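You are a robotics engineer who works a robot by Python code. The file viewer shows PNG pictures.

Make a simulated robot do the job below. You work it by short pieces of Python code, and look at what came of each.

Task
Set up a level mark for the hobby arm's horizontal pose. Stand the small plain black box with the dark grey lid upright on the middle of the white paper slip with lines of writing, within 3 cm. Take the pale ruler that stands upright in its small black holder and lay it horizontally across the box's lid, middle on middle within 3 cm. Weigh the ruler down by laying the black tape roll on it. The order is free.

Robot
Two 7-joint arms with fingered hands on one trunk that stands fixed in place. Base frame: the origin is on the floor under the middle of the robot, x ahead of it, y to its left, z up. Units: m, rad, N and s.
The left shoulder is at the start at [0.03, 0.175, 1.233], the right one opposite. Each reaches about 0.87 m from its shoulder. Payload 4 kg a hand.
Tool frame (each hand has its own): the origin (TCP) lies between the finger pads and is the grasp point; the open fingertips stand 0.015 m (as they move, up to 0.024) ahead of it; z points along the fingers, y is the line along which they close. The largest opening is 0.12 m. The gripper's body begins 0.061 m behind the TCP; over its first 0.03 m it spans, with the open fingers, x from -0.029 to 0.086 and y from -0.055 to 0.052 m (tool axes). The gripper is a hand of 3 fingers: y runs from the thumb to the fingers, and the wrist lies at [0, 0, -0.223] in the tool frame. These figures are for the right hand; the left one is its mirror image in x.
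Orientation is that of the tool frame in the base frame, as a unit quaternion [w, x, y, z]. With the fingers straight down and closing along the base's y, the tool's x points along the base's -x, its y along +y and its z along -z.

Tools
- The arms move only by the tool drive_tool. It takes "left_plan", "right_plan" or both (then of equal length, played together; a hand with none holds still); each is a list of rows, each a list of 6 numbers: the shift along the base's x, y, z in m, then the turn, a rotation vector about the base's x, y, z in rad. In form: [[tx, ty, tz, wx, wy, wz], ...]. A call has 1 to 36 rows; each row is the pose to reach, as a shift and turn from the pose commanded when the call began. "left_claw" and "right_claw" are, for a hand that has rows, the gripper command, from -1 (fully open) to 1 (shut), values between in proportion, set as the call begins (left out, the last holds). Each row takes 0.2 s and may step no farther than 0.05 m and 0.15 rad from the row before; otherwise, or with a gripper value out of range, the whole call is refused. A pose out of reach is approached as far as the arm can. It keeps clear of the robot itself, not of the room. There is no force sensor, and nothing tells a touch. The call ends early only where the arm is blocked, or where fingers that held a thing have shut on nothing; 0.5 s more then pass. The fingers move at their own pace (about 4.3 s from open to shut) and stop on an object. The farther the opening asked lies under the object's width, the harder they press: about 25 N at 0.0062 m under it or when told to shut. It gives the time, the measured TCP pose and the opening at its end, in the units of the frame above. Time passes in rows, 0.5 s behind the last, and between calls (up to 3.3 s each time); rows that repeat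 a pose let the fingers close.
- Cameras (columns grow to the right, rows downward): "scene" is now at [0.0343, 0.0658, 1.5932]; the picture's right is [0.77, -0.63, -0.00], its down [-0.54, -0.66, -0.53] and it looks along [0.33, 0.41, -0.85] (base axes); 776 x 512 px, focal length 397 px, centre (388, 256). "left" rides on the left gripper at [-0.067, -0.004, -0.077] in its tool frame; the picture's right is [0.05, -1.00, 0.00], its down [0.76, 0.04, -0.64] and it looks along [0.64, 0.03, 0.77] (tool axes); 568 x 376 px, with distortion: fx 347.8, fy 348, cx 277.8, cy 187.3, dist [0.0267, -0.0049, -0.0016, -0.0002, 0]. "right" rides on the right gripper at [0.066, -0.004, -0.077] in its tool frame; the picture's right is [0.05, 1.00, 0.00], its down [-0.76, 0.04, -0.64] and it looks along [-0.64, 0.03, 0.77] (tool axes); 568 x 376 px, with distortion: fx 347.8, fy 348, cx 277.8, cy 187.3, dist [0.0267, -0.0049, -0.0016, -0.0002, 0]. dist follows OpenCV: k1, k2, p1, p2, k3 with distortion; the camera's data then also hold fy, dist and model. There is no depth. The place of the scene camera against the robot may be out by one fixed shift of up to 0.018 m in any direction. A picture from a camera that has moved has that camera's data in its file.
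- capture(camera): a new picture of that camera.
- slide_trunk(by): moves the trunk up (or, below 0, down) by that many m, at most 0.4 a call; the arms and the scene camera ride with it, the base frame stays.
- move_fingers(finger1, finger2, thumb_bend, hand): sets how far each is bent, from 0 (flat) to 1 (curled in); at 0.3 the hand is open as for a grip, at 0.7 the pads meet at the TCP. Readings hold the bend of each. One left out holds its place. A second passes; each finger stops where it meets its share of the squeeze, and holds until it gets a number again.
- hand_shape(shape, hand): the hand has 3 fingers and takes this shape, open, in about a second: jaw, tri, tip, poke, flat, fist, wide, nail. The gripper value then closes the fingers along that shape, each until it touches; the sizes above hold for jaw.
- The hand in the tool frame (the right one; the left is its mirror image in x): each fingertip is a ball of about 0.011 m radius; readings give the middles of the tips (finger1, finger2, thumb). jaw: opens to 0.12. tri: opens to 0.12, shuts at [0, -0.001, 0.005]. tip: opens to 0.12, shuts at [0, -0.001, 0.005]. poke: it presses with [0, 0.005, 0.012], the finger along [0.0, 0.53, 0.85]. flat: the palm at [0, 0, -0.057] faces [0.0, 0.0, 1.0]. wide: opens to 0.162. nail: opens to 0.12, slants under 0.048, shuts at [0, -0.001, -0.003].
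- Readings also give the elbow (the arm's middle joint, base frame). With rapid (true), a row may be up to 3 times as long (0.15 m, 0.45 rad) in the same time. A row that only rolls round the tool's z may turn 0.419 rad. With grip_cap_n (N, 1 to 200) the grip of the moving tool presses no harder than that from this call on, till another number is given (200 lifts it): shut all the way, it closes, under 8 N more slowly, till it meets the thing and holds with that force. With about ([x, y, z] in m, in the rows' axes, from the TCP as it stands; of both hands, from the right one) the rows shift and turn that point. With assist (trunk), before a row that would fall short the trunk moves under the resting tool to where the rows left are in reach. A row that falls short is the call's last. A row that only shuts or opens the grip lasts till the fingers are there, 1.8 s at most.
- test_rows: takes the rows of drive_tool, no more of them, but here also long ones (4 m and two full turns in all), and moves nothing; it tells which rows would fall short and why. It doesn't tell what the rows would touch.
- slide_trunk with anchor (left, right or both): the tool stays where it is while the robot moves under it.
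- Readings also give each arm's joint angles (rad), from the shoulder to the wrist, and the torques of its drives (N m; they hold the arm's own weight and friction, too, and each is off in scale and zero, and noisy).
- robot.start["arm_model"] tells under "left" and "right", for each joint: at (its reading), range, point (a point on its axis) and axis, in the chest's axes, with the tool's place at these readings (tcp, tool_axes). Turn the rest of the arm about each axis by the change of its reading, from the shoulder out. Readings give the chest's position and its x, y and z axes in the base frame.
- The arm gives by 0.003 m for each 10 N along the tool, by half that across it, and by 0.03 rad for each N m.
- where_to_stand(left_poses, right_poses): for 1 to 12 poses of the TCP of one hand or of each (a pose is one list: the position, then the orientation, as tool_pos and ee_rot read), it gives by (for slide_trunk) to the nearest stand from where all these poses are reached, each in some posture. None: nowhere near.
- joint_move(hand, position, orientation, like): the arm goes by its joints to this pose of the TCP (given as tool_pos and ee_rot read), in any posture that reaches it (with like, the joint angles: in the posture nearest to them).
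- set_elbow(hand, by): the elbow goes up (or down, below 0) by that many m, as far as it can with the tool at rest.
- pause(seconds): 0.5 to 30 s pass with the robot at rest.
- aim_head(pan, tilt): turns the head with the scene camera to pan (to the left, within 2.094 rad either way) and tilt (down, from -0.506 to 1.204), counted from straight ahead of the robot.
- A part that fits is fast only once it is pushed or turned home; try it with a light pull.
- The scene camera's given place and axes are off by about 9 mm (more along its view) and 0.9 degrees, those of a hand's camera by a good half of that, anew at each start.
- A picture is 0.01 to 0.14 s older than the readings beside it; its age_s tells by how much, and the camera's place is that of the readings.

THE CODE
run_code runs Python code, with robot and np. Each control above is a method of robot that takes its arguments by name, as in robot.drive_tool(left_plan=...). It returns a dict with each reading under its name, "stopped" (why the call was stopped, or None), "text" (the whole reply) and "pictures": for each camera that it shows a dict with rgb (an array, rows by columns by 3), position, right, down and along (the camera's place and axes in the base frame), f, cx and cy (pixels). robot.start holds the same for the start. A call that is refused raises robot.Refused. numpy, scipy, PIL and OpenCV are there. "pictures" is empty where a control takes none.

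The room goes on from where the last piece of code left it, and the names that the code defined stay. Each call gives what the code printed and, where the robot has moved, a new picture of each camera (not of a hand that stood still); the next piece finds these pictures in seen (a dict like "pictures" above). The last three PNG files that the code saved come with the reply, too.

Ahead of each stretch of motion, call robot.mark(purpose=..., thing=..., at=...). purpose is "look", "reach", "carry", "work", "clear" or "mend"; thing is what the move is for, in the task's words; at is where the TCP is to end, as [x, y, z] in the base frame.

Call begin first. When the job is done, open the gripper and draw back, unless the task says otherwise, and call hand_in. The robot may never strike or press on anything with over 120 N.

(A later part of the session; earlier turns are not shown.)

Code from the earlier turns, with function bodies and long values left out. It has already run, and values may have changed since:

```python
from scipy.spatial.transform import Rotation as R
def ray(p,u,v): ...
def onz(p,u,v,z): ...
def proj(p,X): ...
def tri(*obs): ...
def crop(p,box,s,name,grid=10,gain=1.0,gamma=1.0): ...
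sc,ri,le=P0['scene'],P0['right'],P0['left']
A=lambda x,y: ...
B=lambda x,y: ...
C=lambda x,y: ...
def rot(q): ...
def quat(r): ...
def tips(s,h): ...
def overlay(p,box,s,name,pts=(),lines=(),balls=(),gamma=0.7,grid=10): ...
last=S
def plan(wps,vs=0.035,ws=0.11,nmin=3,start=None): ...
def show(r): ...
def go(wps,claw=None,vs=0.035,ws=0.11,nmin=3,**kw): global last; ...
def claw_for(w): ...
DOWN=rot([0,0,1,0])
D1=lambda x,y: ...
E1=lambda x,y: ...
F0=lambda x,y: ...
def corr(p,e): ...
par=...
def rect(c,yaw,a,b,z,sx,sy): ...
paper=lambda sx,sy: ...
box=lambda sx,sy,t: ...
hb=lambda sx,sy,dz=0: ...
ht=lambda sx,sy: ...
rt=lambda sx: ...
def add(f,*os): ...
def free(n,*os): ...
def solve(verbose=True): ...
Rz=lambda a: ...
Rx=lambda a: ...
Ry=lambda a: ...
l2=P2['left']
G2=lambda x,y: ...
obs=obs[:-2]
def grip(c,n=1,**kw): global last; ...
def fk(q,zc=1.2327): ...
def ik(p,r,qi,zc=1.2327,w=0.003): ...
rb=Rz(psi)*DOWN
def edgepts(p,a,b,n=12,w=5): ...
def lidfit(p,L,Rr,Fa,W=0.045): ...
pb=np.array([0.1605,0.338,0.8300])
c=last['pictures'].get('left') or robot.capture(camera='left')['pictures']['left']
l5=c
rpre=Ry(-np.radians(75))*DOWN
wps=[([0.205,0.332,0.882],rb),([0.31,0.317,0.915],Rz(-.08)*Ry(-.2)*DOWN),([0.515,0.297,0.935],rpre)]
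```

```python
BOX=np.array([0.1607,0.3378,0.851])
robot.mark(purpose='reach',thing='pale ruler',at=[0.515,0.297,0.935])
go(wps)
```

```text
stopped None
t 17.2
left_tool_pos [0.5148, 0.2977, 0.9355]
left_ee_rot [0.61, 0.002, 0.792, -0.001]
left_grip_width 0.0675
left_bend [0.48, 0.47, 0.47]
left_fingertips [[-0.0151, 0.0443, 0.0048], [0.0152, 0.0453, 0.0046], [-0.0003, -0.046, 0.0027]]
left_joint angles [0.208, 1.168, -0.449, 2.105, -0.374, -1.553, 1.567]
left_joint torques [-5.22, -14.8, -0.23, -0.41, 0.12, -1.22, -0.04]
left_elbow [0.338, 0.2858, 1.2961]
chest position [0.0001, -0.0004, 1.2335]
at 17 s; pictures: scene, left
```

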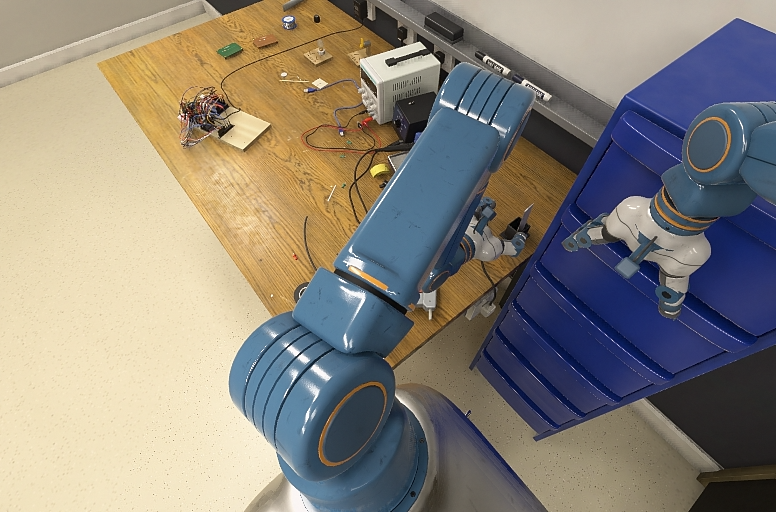

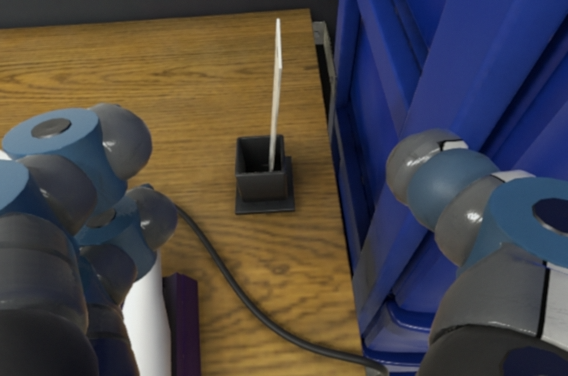

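```python
P6=dict(seen);S6=last;l6=P6['left'];l6['cam']='l'
crop(l6,(220,120,310,225),10,'a.png',gamma=0.55)
crop(l6,(250,5,320,105),10,'b.png',gamma=1.6)
crop(ri,(415,110,505,210),10,'c.png',gamma=0.8)
```

```text
at 17 s; pictures: a.png, b.png, c.png
```

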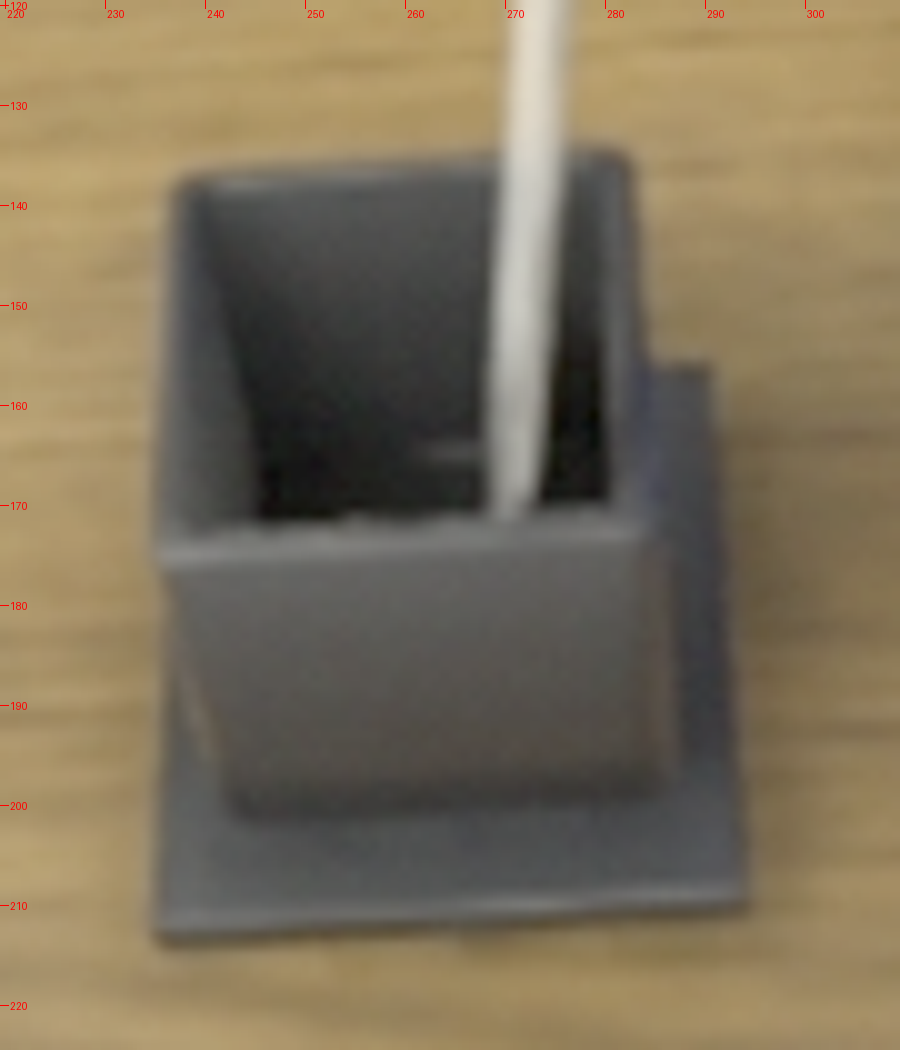

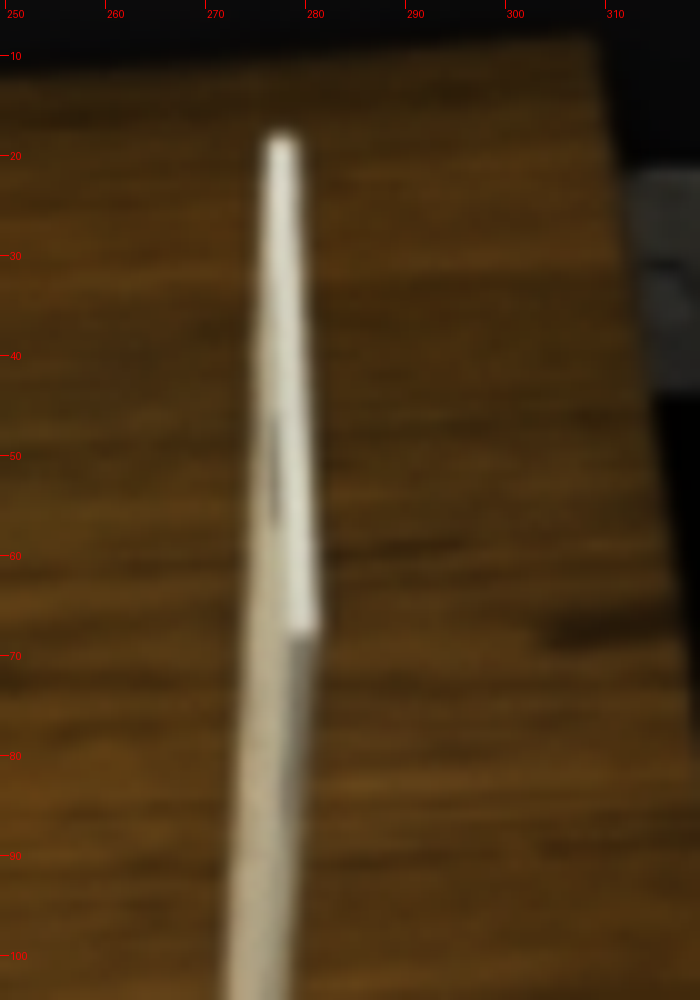

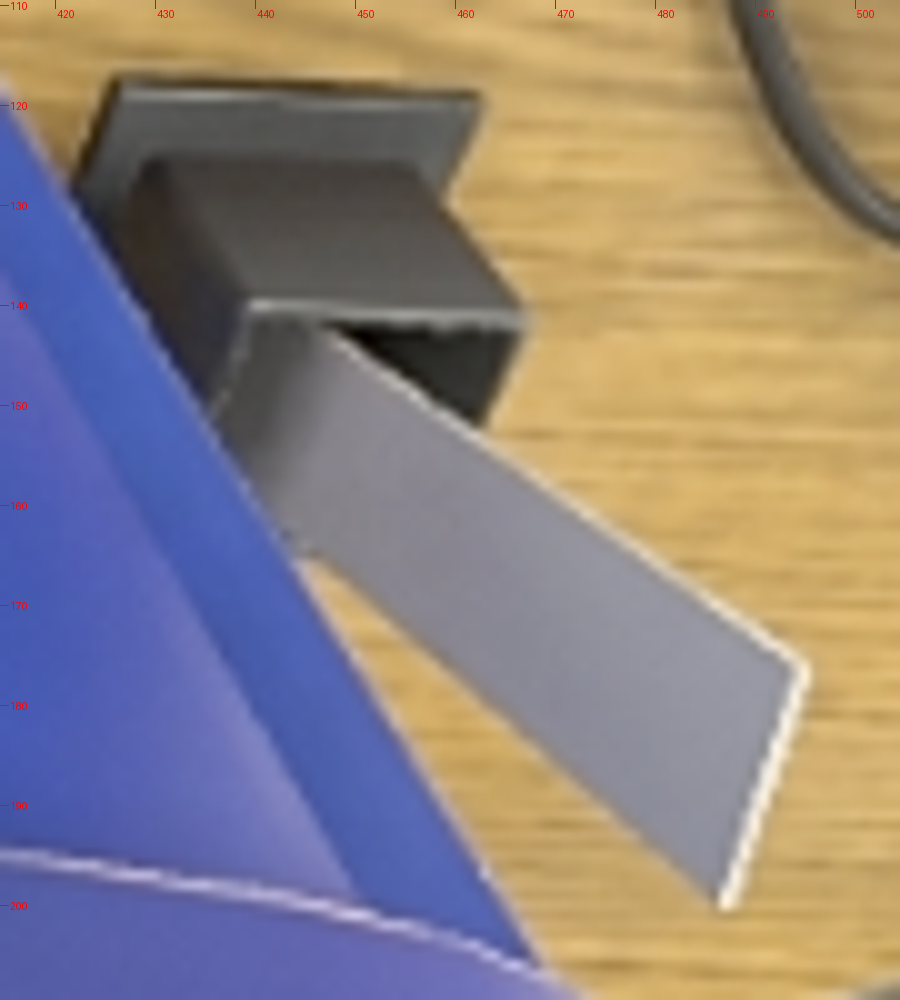

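```python
H=lambda x,y:(l6,220+x/10-.5,120+y/10-.5)
I=lambda x,y:(l6,250+x/10-.5,5+y/10-.5)
J=lambda x,y:(ri,415+x/10-.5,110+y/10-.5)
bad=[A(835,176),B(477,883),A(905,115),B(438,1003)]
obs=[(f,o) for f,o in obs if not any(o[0] is b_[0] and o[1:]==b_[1:] for b_ in bad)]
par['rul']=np.array([.593,.295,.933,0.1,-0.25,0,.025])
rr=lambda sx,t:(lambda P:P['rul'][:3]+R.from_rotvec(P['rul'][3:6]).apply([sx*P['rul'][6]/2,0,-(P[t][0] if isinstance(t,str) else t)]))
add(rr(-1,0),A(837,176),J(803,665),I(304,637));add(rr(1,0),A(903,115),J(724,910),I(281,133))
for i,(sx,o) in enumerate([(-1,J(345,340)),(1,J(320,560)),(-1,A(779,335)),(1,A(836,325)),(-1,H(527,505)),(1,H(502,350))]):
    par[f't{i}']=np.array([.12]);add(rr(sx,f't{i}'),o)
add(hb(-1,1),H(152,950));add(hb(-1,-1),H(752,915));add(hb(1,-1,.003),H(712,360))
add(ht(-1,1),H(152,565));add(ht(-1,-1),H(652,542));add(ht(1,1),H(172,172));add(ht(1,-1),H(632,147))
solve()
Rr_=R.from_rotvec(par['rul'][3:6]);print(Rr_.as_matrix())
for t in (.13,.15,.16,.17,.18): print(t,rr(-1,t)(par),rr(1,t)(par))
```

```text
s [-0.005  -0.0062 -0.0114 -0.0114 -0.01   -0.0059] +- [0.0044 0.0043 0.0036 0.0044 0.0043 0.0023]
r [-0.0005 -0.0027  0.0094 -0.0017 -0.0048 -0.0018] +- [0.0024 0.0021 0.0021 0.0038 0.0041 0.0042]
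l [-0.      0.0012 -0.0001 -0.0129  0.0068  0.0116] +- [0.0024 0.0014 0.0015 0.0033 0.0026 0.0022]
zt [0.7604] +- [0.0014]
paper [ 0.1596  0.3375 -0.1339  0.0699  0.1201] +- [0.002  0.0027 0.0064 0.0009 0.0007]
box [ 0.4141  0.2775 -0.0466  0.1103  0.045   0.089 ] +- [0.0016 0.0024 0.0057 0.0013 0.0004 0.0009]
hold [0.6378 0.3154 0.0044 0.0597 0.0512 0.0406 0.0382 0.0425] +- [0.0024 0.0025 0.0075 0.001  0.0007 0.0008 0.0006 0.0007]
tc [0.0429 0.2497] +- [0.0026 0.0029]
rul [ 0.5933  0.2949  0.9295  0.0834 -0.3089  0.0008  0.0259] +- [0.002  0.0024 0.0014 0.0049 0.0088 0.0146 0.0006]
scr1 [0.3728 0.3481 0.7845] +- [0.0018 0.0026 0.0018]
scr2 [0.284  0.3547 0.7832] +- [0.0019 0.0026 0.0015]
tip [0.6085 0.4049 0.7945] +- [0.0034 0.0037 0.0044]
pur [0.5502 0.3693 0.7583] +- [0.0029 0.0035 0.0046]
wire [0.2507 0.5546 0.7634] +- [0.0019 0.0031 0.0034]
t0 [0.1184] +- [0.0029]
t1 [0.1082] +- [0.0027]
t2 [0.1293] +- [0.0047]
t3 [0.1674] +- [0.0051]
t4 [0.1265] +- [0.0034]
t5 [0.1586] +- [0.0036]
res [ 0.5  0.3 -0.3  0.2  0.5 -0.   0.7  0.1 -0.2  0.1 -0.2  0.1 -0.3 -0.5
  0.4  0.4 -0.2 -0.3  0.5  0.1 -0.5  0.1 -0.3 -2.3  0.3  0.2 -0.  -0.9
  0.4  0.   0.8  0.4  0.3  0.6 -0.8  0.9 -0.1  0.  -0.2  0.7 -0.2  1.5
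  0.2 -0.1  0.3  0.7  0.1  0.5 -0.2 -0.4 -0.1  0.4  0.7  1.1 -0.5  0.6
 -0.2  0.1 -1.  -0.6  1.  -0.   0.5 -0.3  0.8  0.2  0.1  0.1 -0.1  0.
  0.1  0.6 -0.  -0.4  0.2 -0.4 -0.1 -0.4  0.1 -0.3 -0.1 -0.3  0.4  0.3
 -0.3  0.2  0.2 -0.1 -0.3 -0.2 -0.4  0.2 -0.2  0.3 -0.2 -0.1 -0.2 -0.6
 -0.3  0.1  1.  -0.7 -0.1 -1.3 -0.  -0.5 -0.6  0.9 -0.1  0.2  0.3  0.1
 -2.4 -0.9  0.   0.   0.9  0.   0.4  0.2 -0.4  0.2 -0.3 -0.3  0.7  0.1
 -0.3 -0.7  0.2  0.6 -0.6  0.2 -0.5 -0.6 -0.9 -1.1 -1.  -0.6 -0.2 -0.9
  2.4 -0.3 -0.8 -0.3 -0.   0.4 -0.  -2.1  1.1  1.9]
[[ 0.9527 -0.0136 -0.3037]
 [-0.012   0.9965 -0.0822]
 [ 0.3037  0.0819  0.9492]]
0.13 [0.6204 0.3057 0.8021] [0.6451 0.3054 0.81  ]
0.15 [0.6264 0.3074 0.7832] [0.6512 0.3071 0.791 ]
0.16 [0.6295 0.3082 0.7737] [0.6542 0.3079 0.7815]
0.17 [0.6325 0.309  0.7642] [0.6572 0.3087 0.7721]
0.18 [0.6356 0.3098 0.7547] [0.6603 0.3095 0.7626]
at 17 s; pictures: none, as the robot has not moved
```

```python
scc=corr(sc,par['s']);ric=corr(ri,par['r']);l6c=corr(l6,par['l'])
print('foot',onz(scc,470,369,0)); print([onz(scc,625,96,z) for z in (1.22,1.25,1.28)])
print('post in hand cam',[onz(l6c,*q,z) for q,z in [((452,0),.93),((512,0),.93),((405,110),.88),((470,110),.88)]])
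Rrul=R.from_rotvec(par['rul'][3:6]);top=par['rul'][:3].copy()
b=np.radians(68)
rgr=Rrul*Ry(-b)*DOWN*Rx(-np.radians(7))
print(rgr.as_matrix(),'n in tool',rgr.inv().apply(Rrul.apply([0,1,0])))
pgr=top+Rrul.apply([0,0,-0.026])-rgr.apply([0,-0.001,0.0065])
print(pgr,'thumb knuckle',pgr+rgr.apply([[0,-.065,-.04],[0,-.055,-.08],[0,-.05,0],[0.05,0,-.09],[0,0,-.223]]))
wps=[(pgr-0.035*Rrul.apply([1,0,0]),rgr),(pgr,rgr)]
print(robot.test_rows(left_plan=plan(wps,vs=0.02)[0])['text'])
overlay(l6c,(0,0,568,376),2,'a.png',lines=[[[.57,.222,z] for z in (0,.5,.8,.9,.95)],[rr(-1,0)(par),rr(1,0)(par),rr(1,.17)(par),rr(-1,.17)(par),rr(-1,0)(par)]],balls=tips(S6,'left'),grid=50)
```

```text
foot [0.554  0.2077 0.    ]
[array([0.6249, 0.247 , 1.22  ]), array([0.5787, 0.2331, 1.25  ]), array([0.5325, 0.2192, 1.28  ])]
post in hand cam [array([0.615, 0.215, 0.93 ]), array([0.611, 0.19 , 0.93 ]), array([0.5984, 0.2274, 0.88  ]), array([0.5951, 0.1936, 0.88  ])]
[[-0.0753 -0.135   0.988 ]
 [ 0.0807  0.9867  0.141 ]
 [-0.9939  0.0903 -0.0634]] n in tool [-0.      0.9925  0.1219]
[0.5946 0.2971 0.9053] thumb knuckle [[0.5638 0.2273 0.902 ]
 [0.523  0.2316 0.9054]
 [0.6013 0.2478 0.9008]
 [0.5019 0.2884 0.8613]
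 [0.3743 0.2657 0.9195]]
every row is in reach
left fingertips at the last pose, as now bent (base frame): [[0.594, 0.34, 0.924], [0.591, 0.344, 0.895], [0.603, 0.252, 0.901]]
at 17 s; pictures: scene, a.png
```

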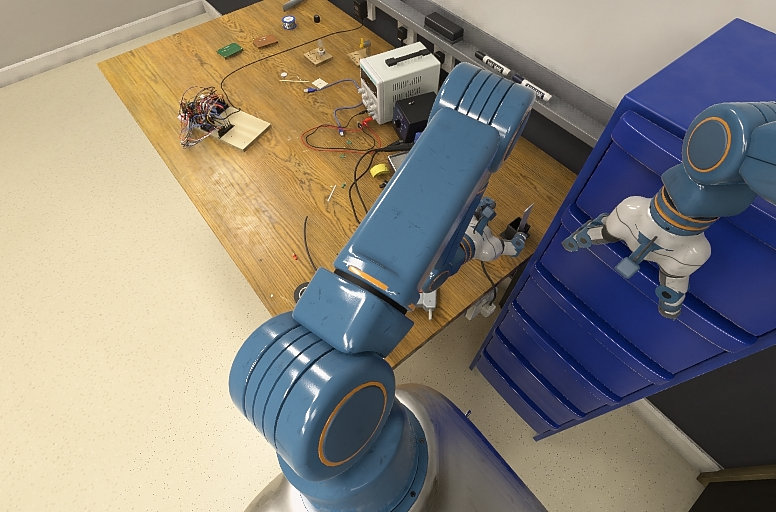

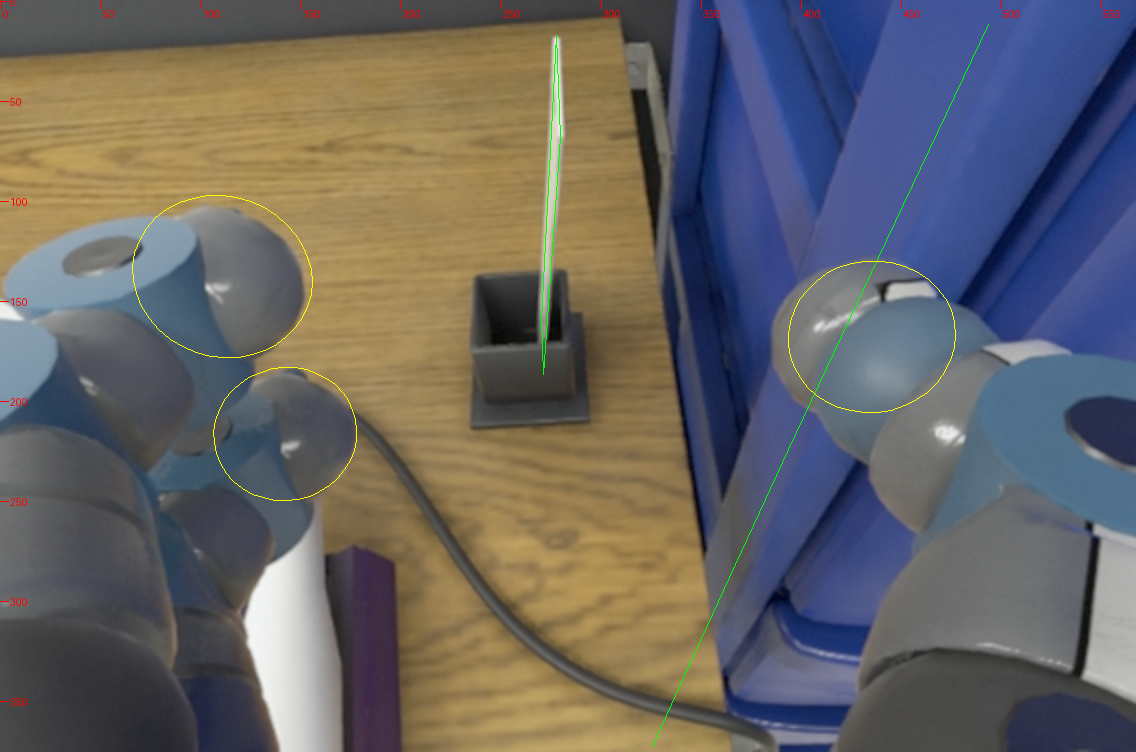

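```python
def plane(p,e):
    D=np.array([ray(p,*q)[1] for q in e]);n=np.linalg.svd(D)[2][-1];return n,n@p['position']
es=np.vstack([edgepts(sc,(572,187),(535,253),12,3),edgepts(sc,(494,326),(474,362),6,3),edgepts(sc,(620,102),(610,120),4,3)])
er=np.vstack([edgepts(ri,(405,101),(419,124),6,3),edgepts(ri,(446,170),(466,203),8,3),edgepts(ri,(371,46),(395,85),8,3)])
print(es,er)
ns,ds=plane(scc,es);nr,dr=plane(ric,er);print(ns,nr)
nl,dl=plane(l6c,[(515,0),(455,125),(360,325)]);nl2,dl2=plane(l6c,[(452,0),(405,130),(355,270)]);print(nl,nl2)
for z in (.8,.9,1.0):
    print(z,np.linalg.solve([ns,nr,[0,0,1]],[ds,dr,z]),np.linalg.solve([nl,nr,[0,0,1]],[dl,dr,z]),np.linalg.solve([nl,ns,[0,0,1]],[dl,ds,z]))
s6=corr(P6['scene'],par['s']);r6=rot(S6['left_ee_rot']);p6=np.array(S6['left_tool_pos'])
overlay(s6,(455,190,555,280),10,'a.png',lines=[p6+r6.apply([[0,y,z] for z in(-.11,.02)]) for y in(-.055,-.07)],balls=tips(S6,'left'))
crop(P6['scene'],(455,190,555,280),10,'b.png')
```

```text
[[571.3894 186.6577]
 [567.9385 192.6088]
 [564.6621 198.6577]
 [561.124  204.5599]
 [557.6732 210.511 ]
 [554.3095 216.511 ]
 [550.9459 222.511 ]
 [547.495  228.4621]
 [544.1314 234.4621]
 [540.6805 240.4132]
 [537.2297 246.3643]
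 [533.5171 252.1687]
 [496.3602 327.3112]
 [488.4265 332.3258]
 [484.2517 339.4287]
 [483.7483 348.5713]
 [475.9894 353.683 ]
 [471.902  360.8345]
 [619.6503 101.8057]
 [616.2296 107.7572]
 [612.8963 113.7572]
 [609.4755 119.7086]] [[404.4875 101.312 ]
 [406.8604 106.1719]
 [409.6604 110.7719]
 [412.4604 115.3719]
 [415.2604 119.9719]
 [418.0604 124.5719]
 [446.171  169.8963]
 [449.0282 174.6106]
 [451.9708 179.2731]
 [454.9135 183.9355]
 [457.6851 188.7017]
 [460.6278 193.3641]
 [463.3994 198.1302]
 [466.5131 202.689 ]
 [369.978   46.6289]
 [373.2362  52.3052]
 [376.8352  57.7718]
 [380.2637  63.3432]
 [383.522   69.0195]
 [386.9505  74.5909]
 [390.7198  79.9527]
 [395.0852  84.9476]]
[-0.2999  0.9539 -0.0126] [ 0.6662 -0.7458  0.0084]
[ 0.5561  0.8308 -0.0227] [0.4496 0.8932 0.0023]
0.8 [0.5516 0.2217 0.8   ] [0.5536 0.2235 0.8   ] [0.5547 0.2227 0.8   ]
0.9 [0.552  0.2232 0.9   ] [0.5546 0.2255 0.9   ] [0.5562 0.2245 0.9   ]
1.0 [0.5523 0.2246 1.    ] [0.5556 0.2276 1.    ] [0.5576 0.2263 1.    ]
at 17 s; pictures: a.png, b.png
```

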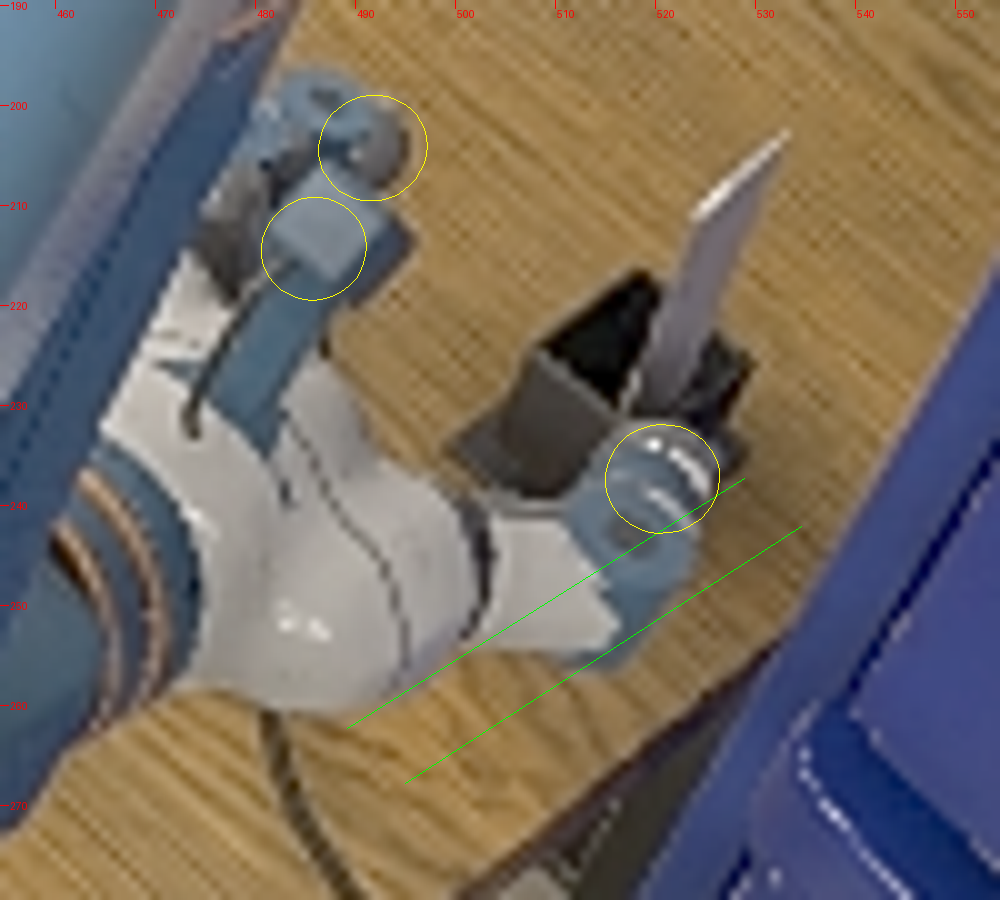

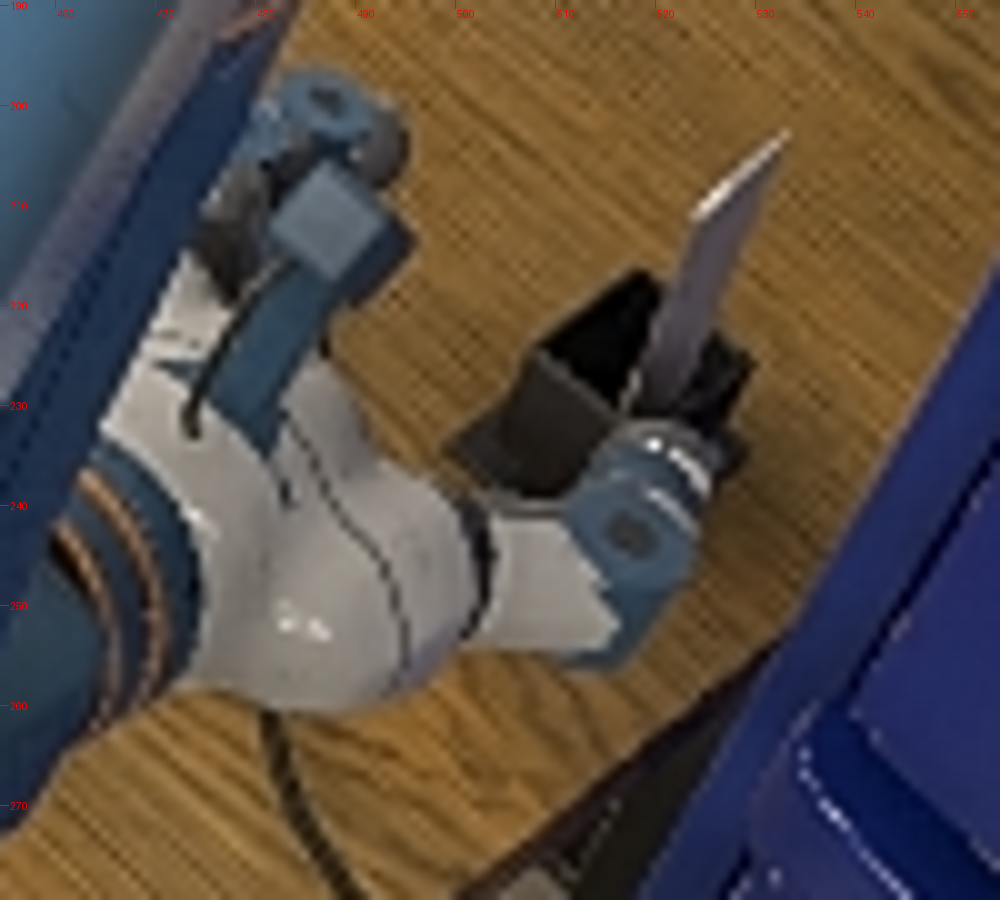

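```python
rgr=Rrul*Ry(-b)*DOWN*Rx(-np.radians(2))
pgr=top+Rrul.apply([0,0,-0.026])-rgr.apply([0,-0.0015,0.0065])
print(pgr,'knuckle',pgr+rgr.apply([[0,-.06,-.035],[0,-.055,-.08]]))
wps=[(pgr-0.04*rgr.apply([0,0,1])+[0,0.002,0.003],rgr),(pgr,rgr)]
robot.mark(purpose='reach',thing='pale ruler',at=pgr.tolist())
go(wps,claw=claw_for(0.024),vs=0.011,ws=0.06)
```

```text
[0.5946 0.2982 0.9054] knuckle [[0.5626 0.2365 0.9028]
 [0.5176 0.2391 0.9064]]
stopped None
t 19.5
left_tool_pos [0.5949, 0.2981, 0.9048]
left_ee_rot [0.68, 0.009, 0.732, 0.045]
left_grip_width 0.0234
left_bend [0.62, 0.62, 0.62]
left_fingertips [[-0.0156, 0.0219, 0.0047], [0.0146, 0.022, 0.0048], [0.0, -0.0246, 0.0035]]
left_joint angles [0.236, 1.388, -0.377, 1.695, -0.237, -1.539, 1.518]
left_joint torques [-6.0, -15.98, -0.43, -1.61, 0.16, -1.22, 0.01]
left_elbow [0.3503, 0.2699, 1.2321]
chest position [0.0005, -0.0006, 1.2346]
at 20 s; pictures: scene, left
```

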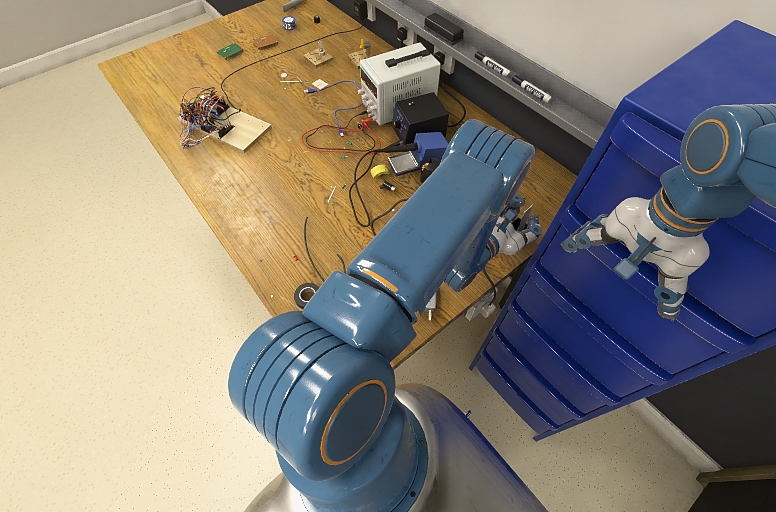

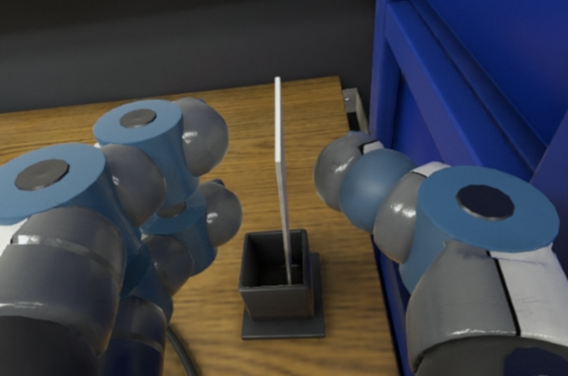

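```python
P7=dict(seen);S7=last;l7=P7['left'];l7['cam']='l'
r7=robot.capture(camera='right')['pictures']['right'];r7['cam']='r'
out=[rr(-1,0)(par),rr(1,0)(par),rr(1,.17)(par),rr(-1,.17)(par),rr(-1,0)(par)]
overlay(corr(l7,par['l']),(150,60,420,345),4,'a.png',lines=[out],balls=tips(S7,'left'),grid=20)
overlay(corr(r7,par['r']),(350,40,568,260),5,'b.png',lines=[out],balls=tips(S7,'left'),grid=20)
print(Rrul.inv().apply(tips(S7,'left')-top))
```

```text
[[ 0.0035  0.0233 -0.0113]
 [-0.0077  0.0232 -0.0394]
 [-0.0019 -0.0233 -0.0257]]
at 20 s; pictures: a.png, b.png
```

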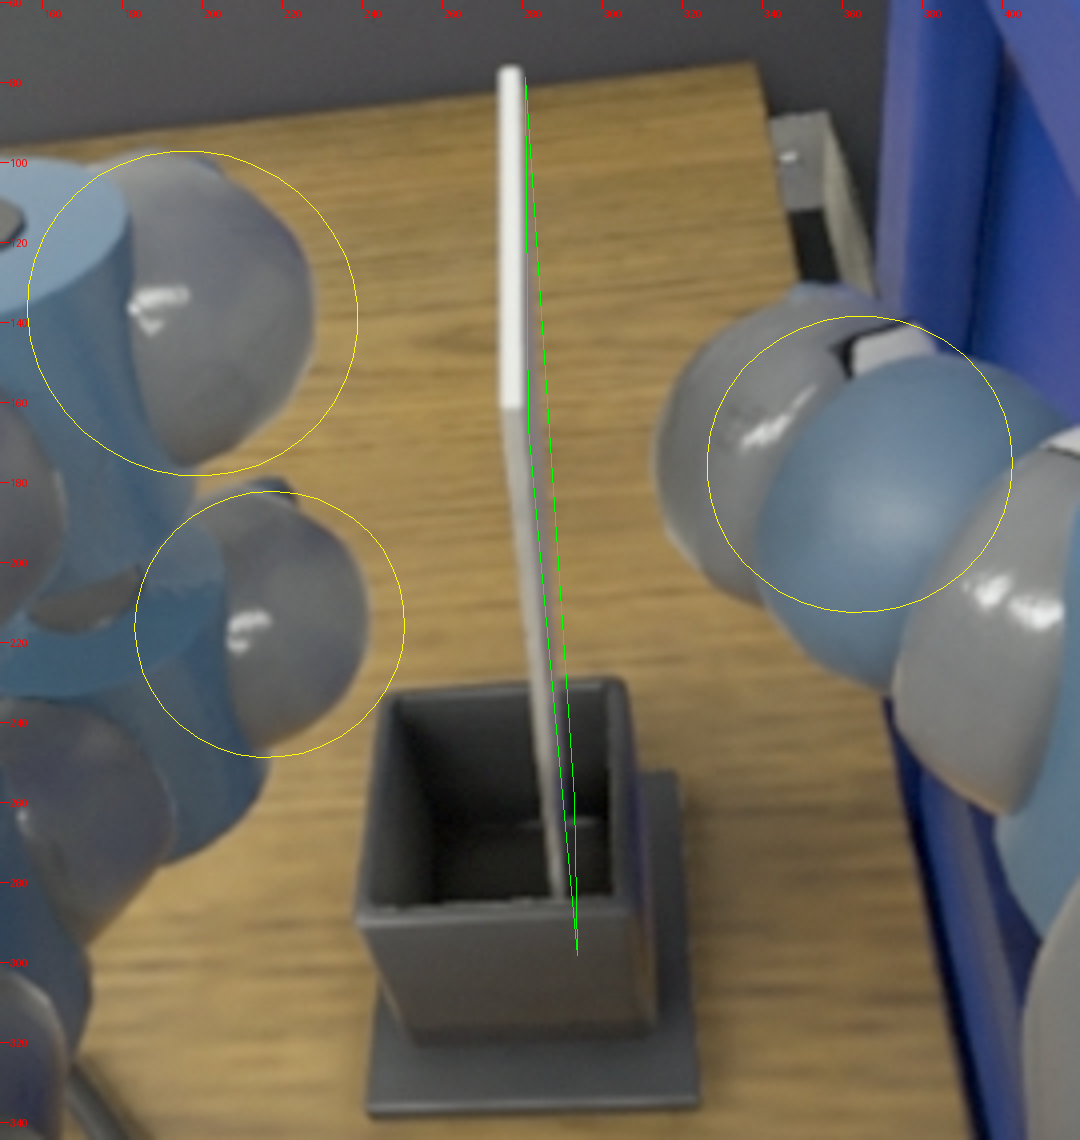

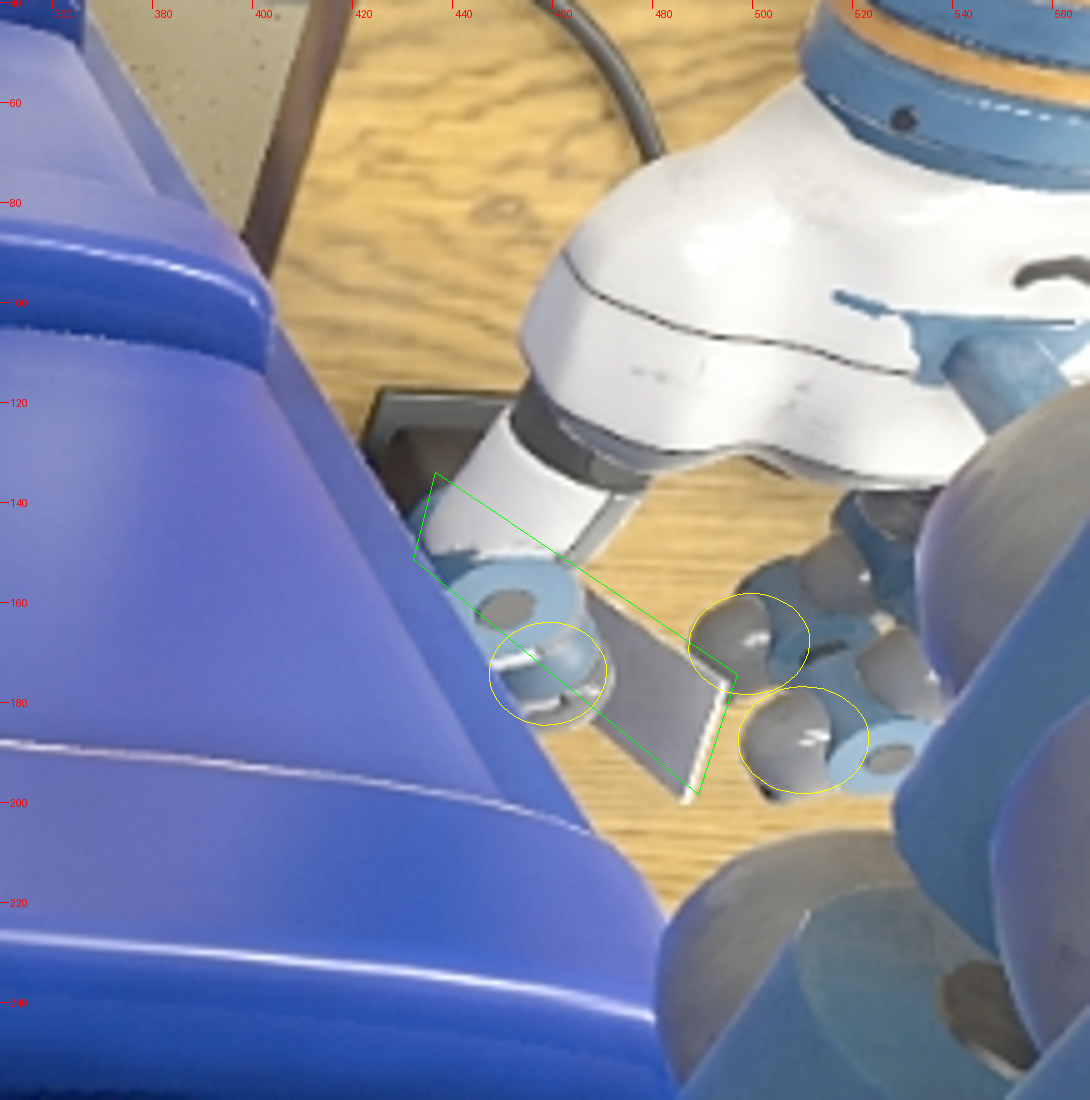

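```python
grip(1.0,grip_cap_n=15)
P8l=robot.capture(camera='left')['pictures']['left'];P8l['cam']='l';S8=last
r8=robot.capture(camera='right')['pictures']['right'];r8['cam']='r'
overlay(corr(P8l,par['l']),(150,60,420,345),4,'a.png',lines=[out],grid=20)
overlay(corr(r8,par['r']),(350,40,568,260),5,'b.png',lines=[out],grid=20)
```

```text
stopped None
t 21.0
left_tool_pos [0.5948, 0.2983, 0.9047]
left_ee_rot [0.679, 0.011, 0.732, 0.044]
left_grip_width 0.0
left_bend [0.66, 0.65, 0.7]
left_fingertips [[-0.0145, 0.0081, 0.0075], [0.0149, 0.0079, 0.007], [0.0001, -0.012, 0.0029]]
left_joint angles [0.236, 1.388, -0.377, 1.696, -0.237, -1.538, 1.517]
left_joint torques [-6.55, -16.66, -0.14, -1.33, 0.08, -1.09, 0.0]
left_elbow [0.3503, 0.2699, 1.2321]
chest position [0.0005, -0.0005, 1.2344]
at 21 s; pictures: scene, left, a.png, b.png
```

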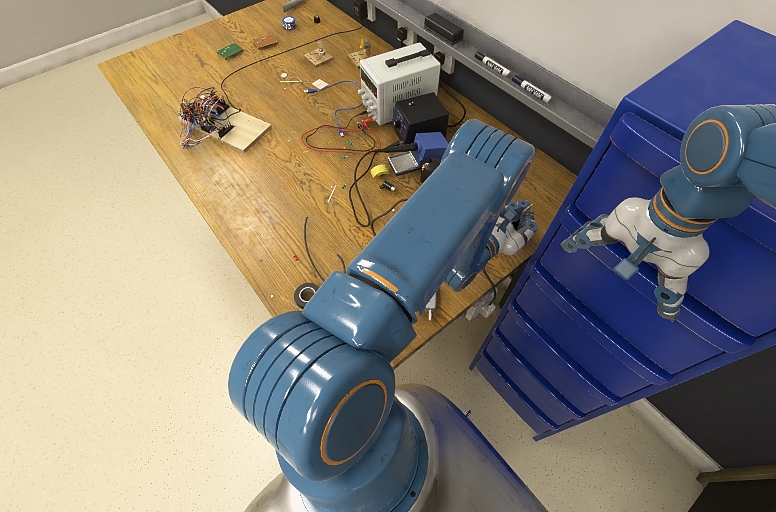

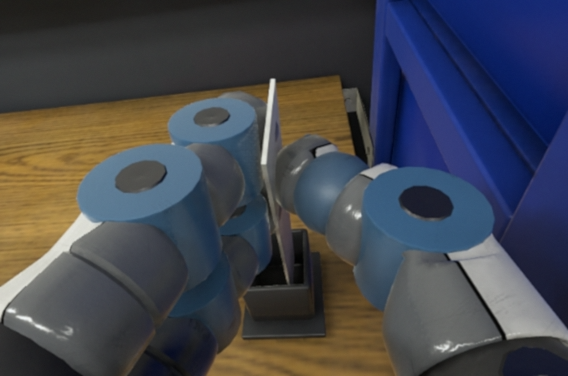

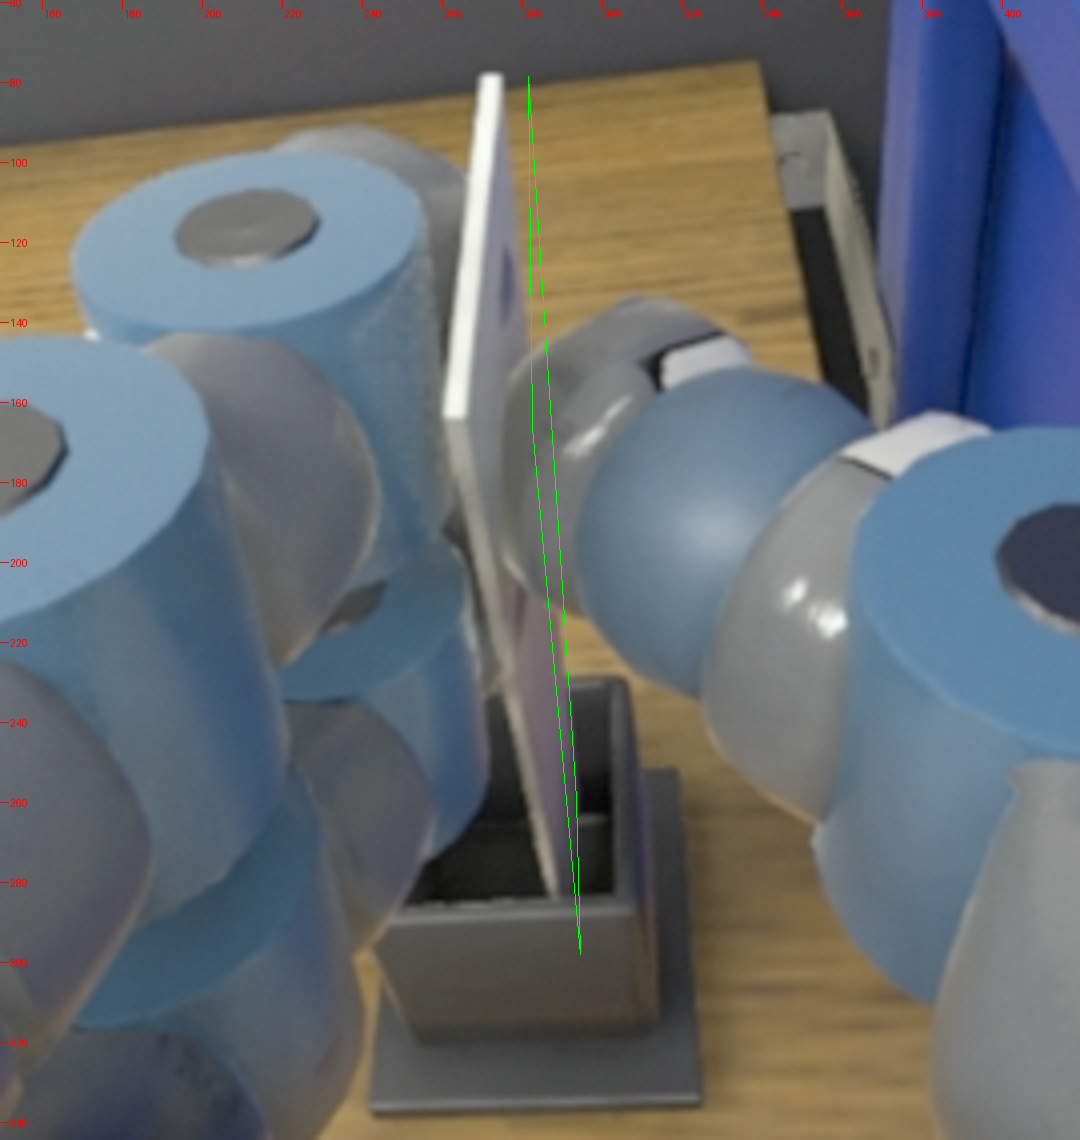

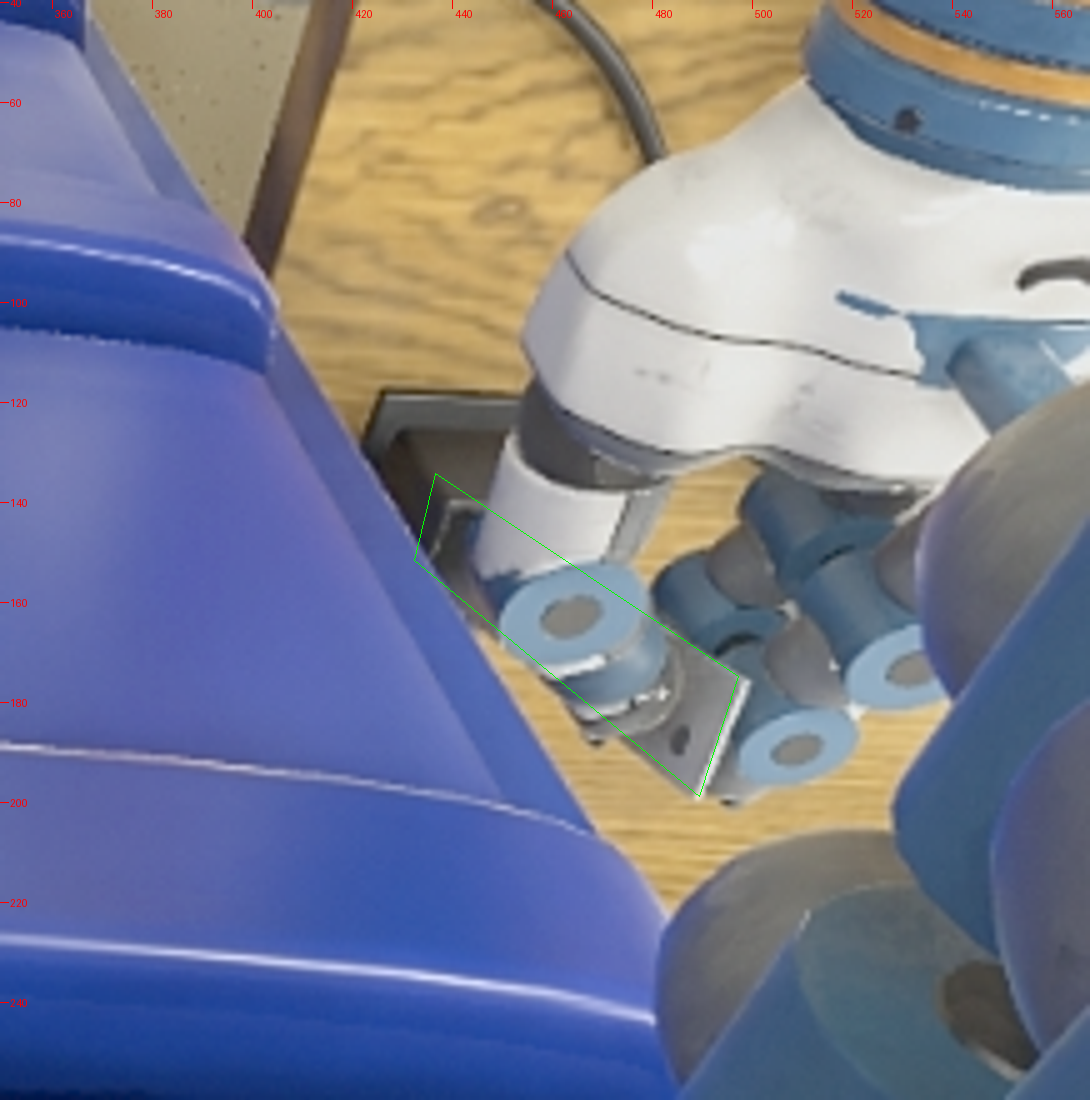

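```python
pl=pgr+np.array([-0.018,0.003,0.075])
robot.mark(purpose='carry',thing='pale ruler',at=pl.tolist())
go([(pl,rgr)],vs=0.014)
l9=robot.capture(camera='left')['pictures']['left'];l9['cam']='l';S9=last
r9=robot.capture(camera='right')['pictures']['right'];r9['cam']='r'
s9=robot.capture(camera='scene')['pictures']['scene'];s9['cam']='s'
crop(l9,(230,60,350,330),4,'a.png',grid=20,gamma=.7)
crop(r9,(400,100,568,300),5,'b.png',grid=20,gamma=.7)
crop(s9,(480,170,570,260),10,'c.png',gamma=.7)
```

```text
stopped None
t 23.3
left_tool_pos [0.5738, 0.3005, 0.9813]
left_ee_rot [0.681, 0.013, 0.731, 0.046]
left_grip_width 0.0
left_bend [0.66, 0.66, 0.71]
left_fingertips [[-0.0145, 0.0081, 0.0075], [0.0149, 0.0051, 0.0054], [0.0001, -0.012, 0.0029]]
left_joint angles [0.164, 1.166, -0.414, 1.963, -0.262, -1.58, 1.511]
left_joint torques [-5.82, -15.61, 0.07, -1.51, 0.17, -1.19, -0.03]
left_elbow [0.3388, 0.2723, 1.3077]
chest position [0.0011, -0.0005, 1.2336]
at 23 s; pictures: scene, left, a.png, b.png, c.png
```

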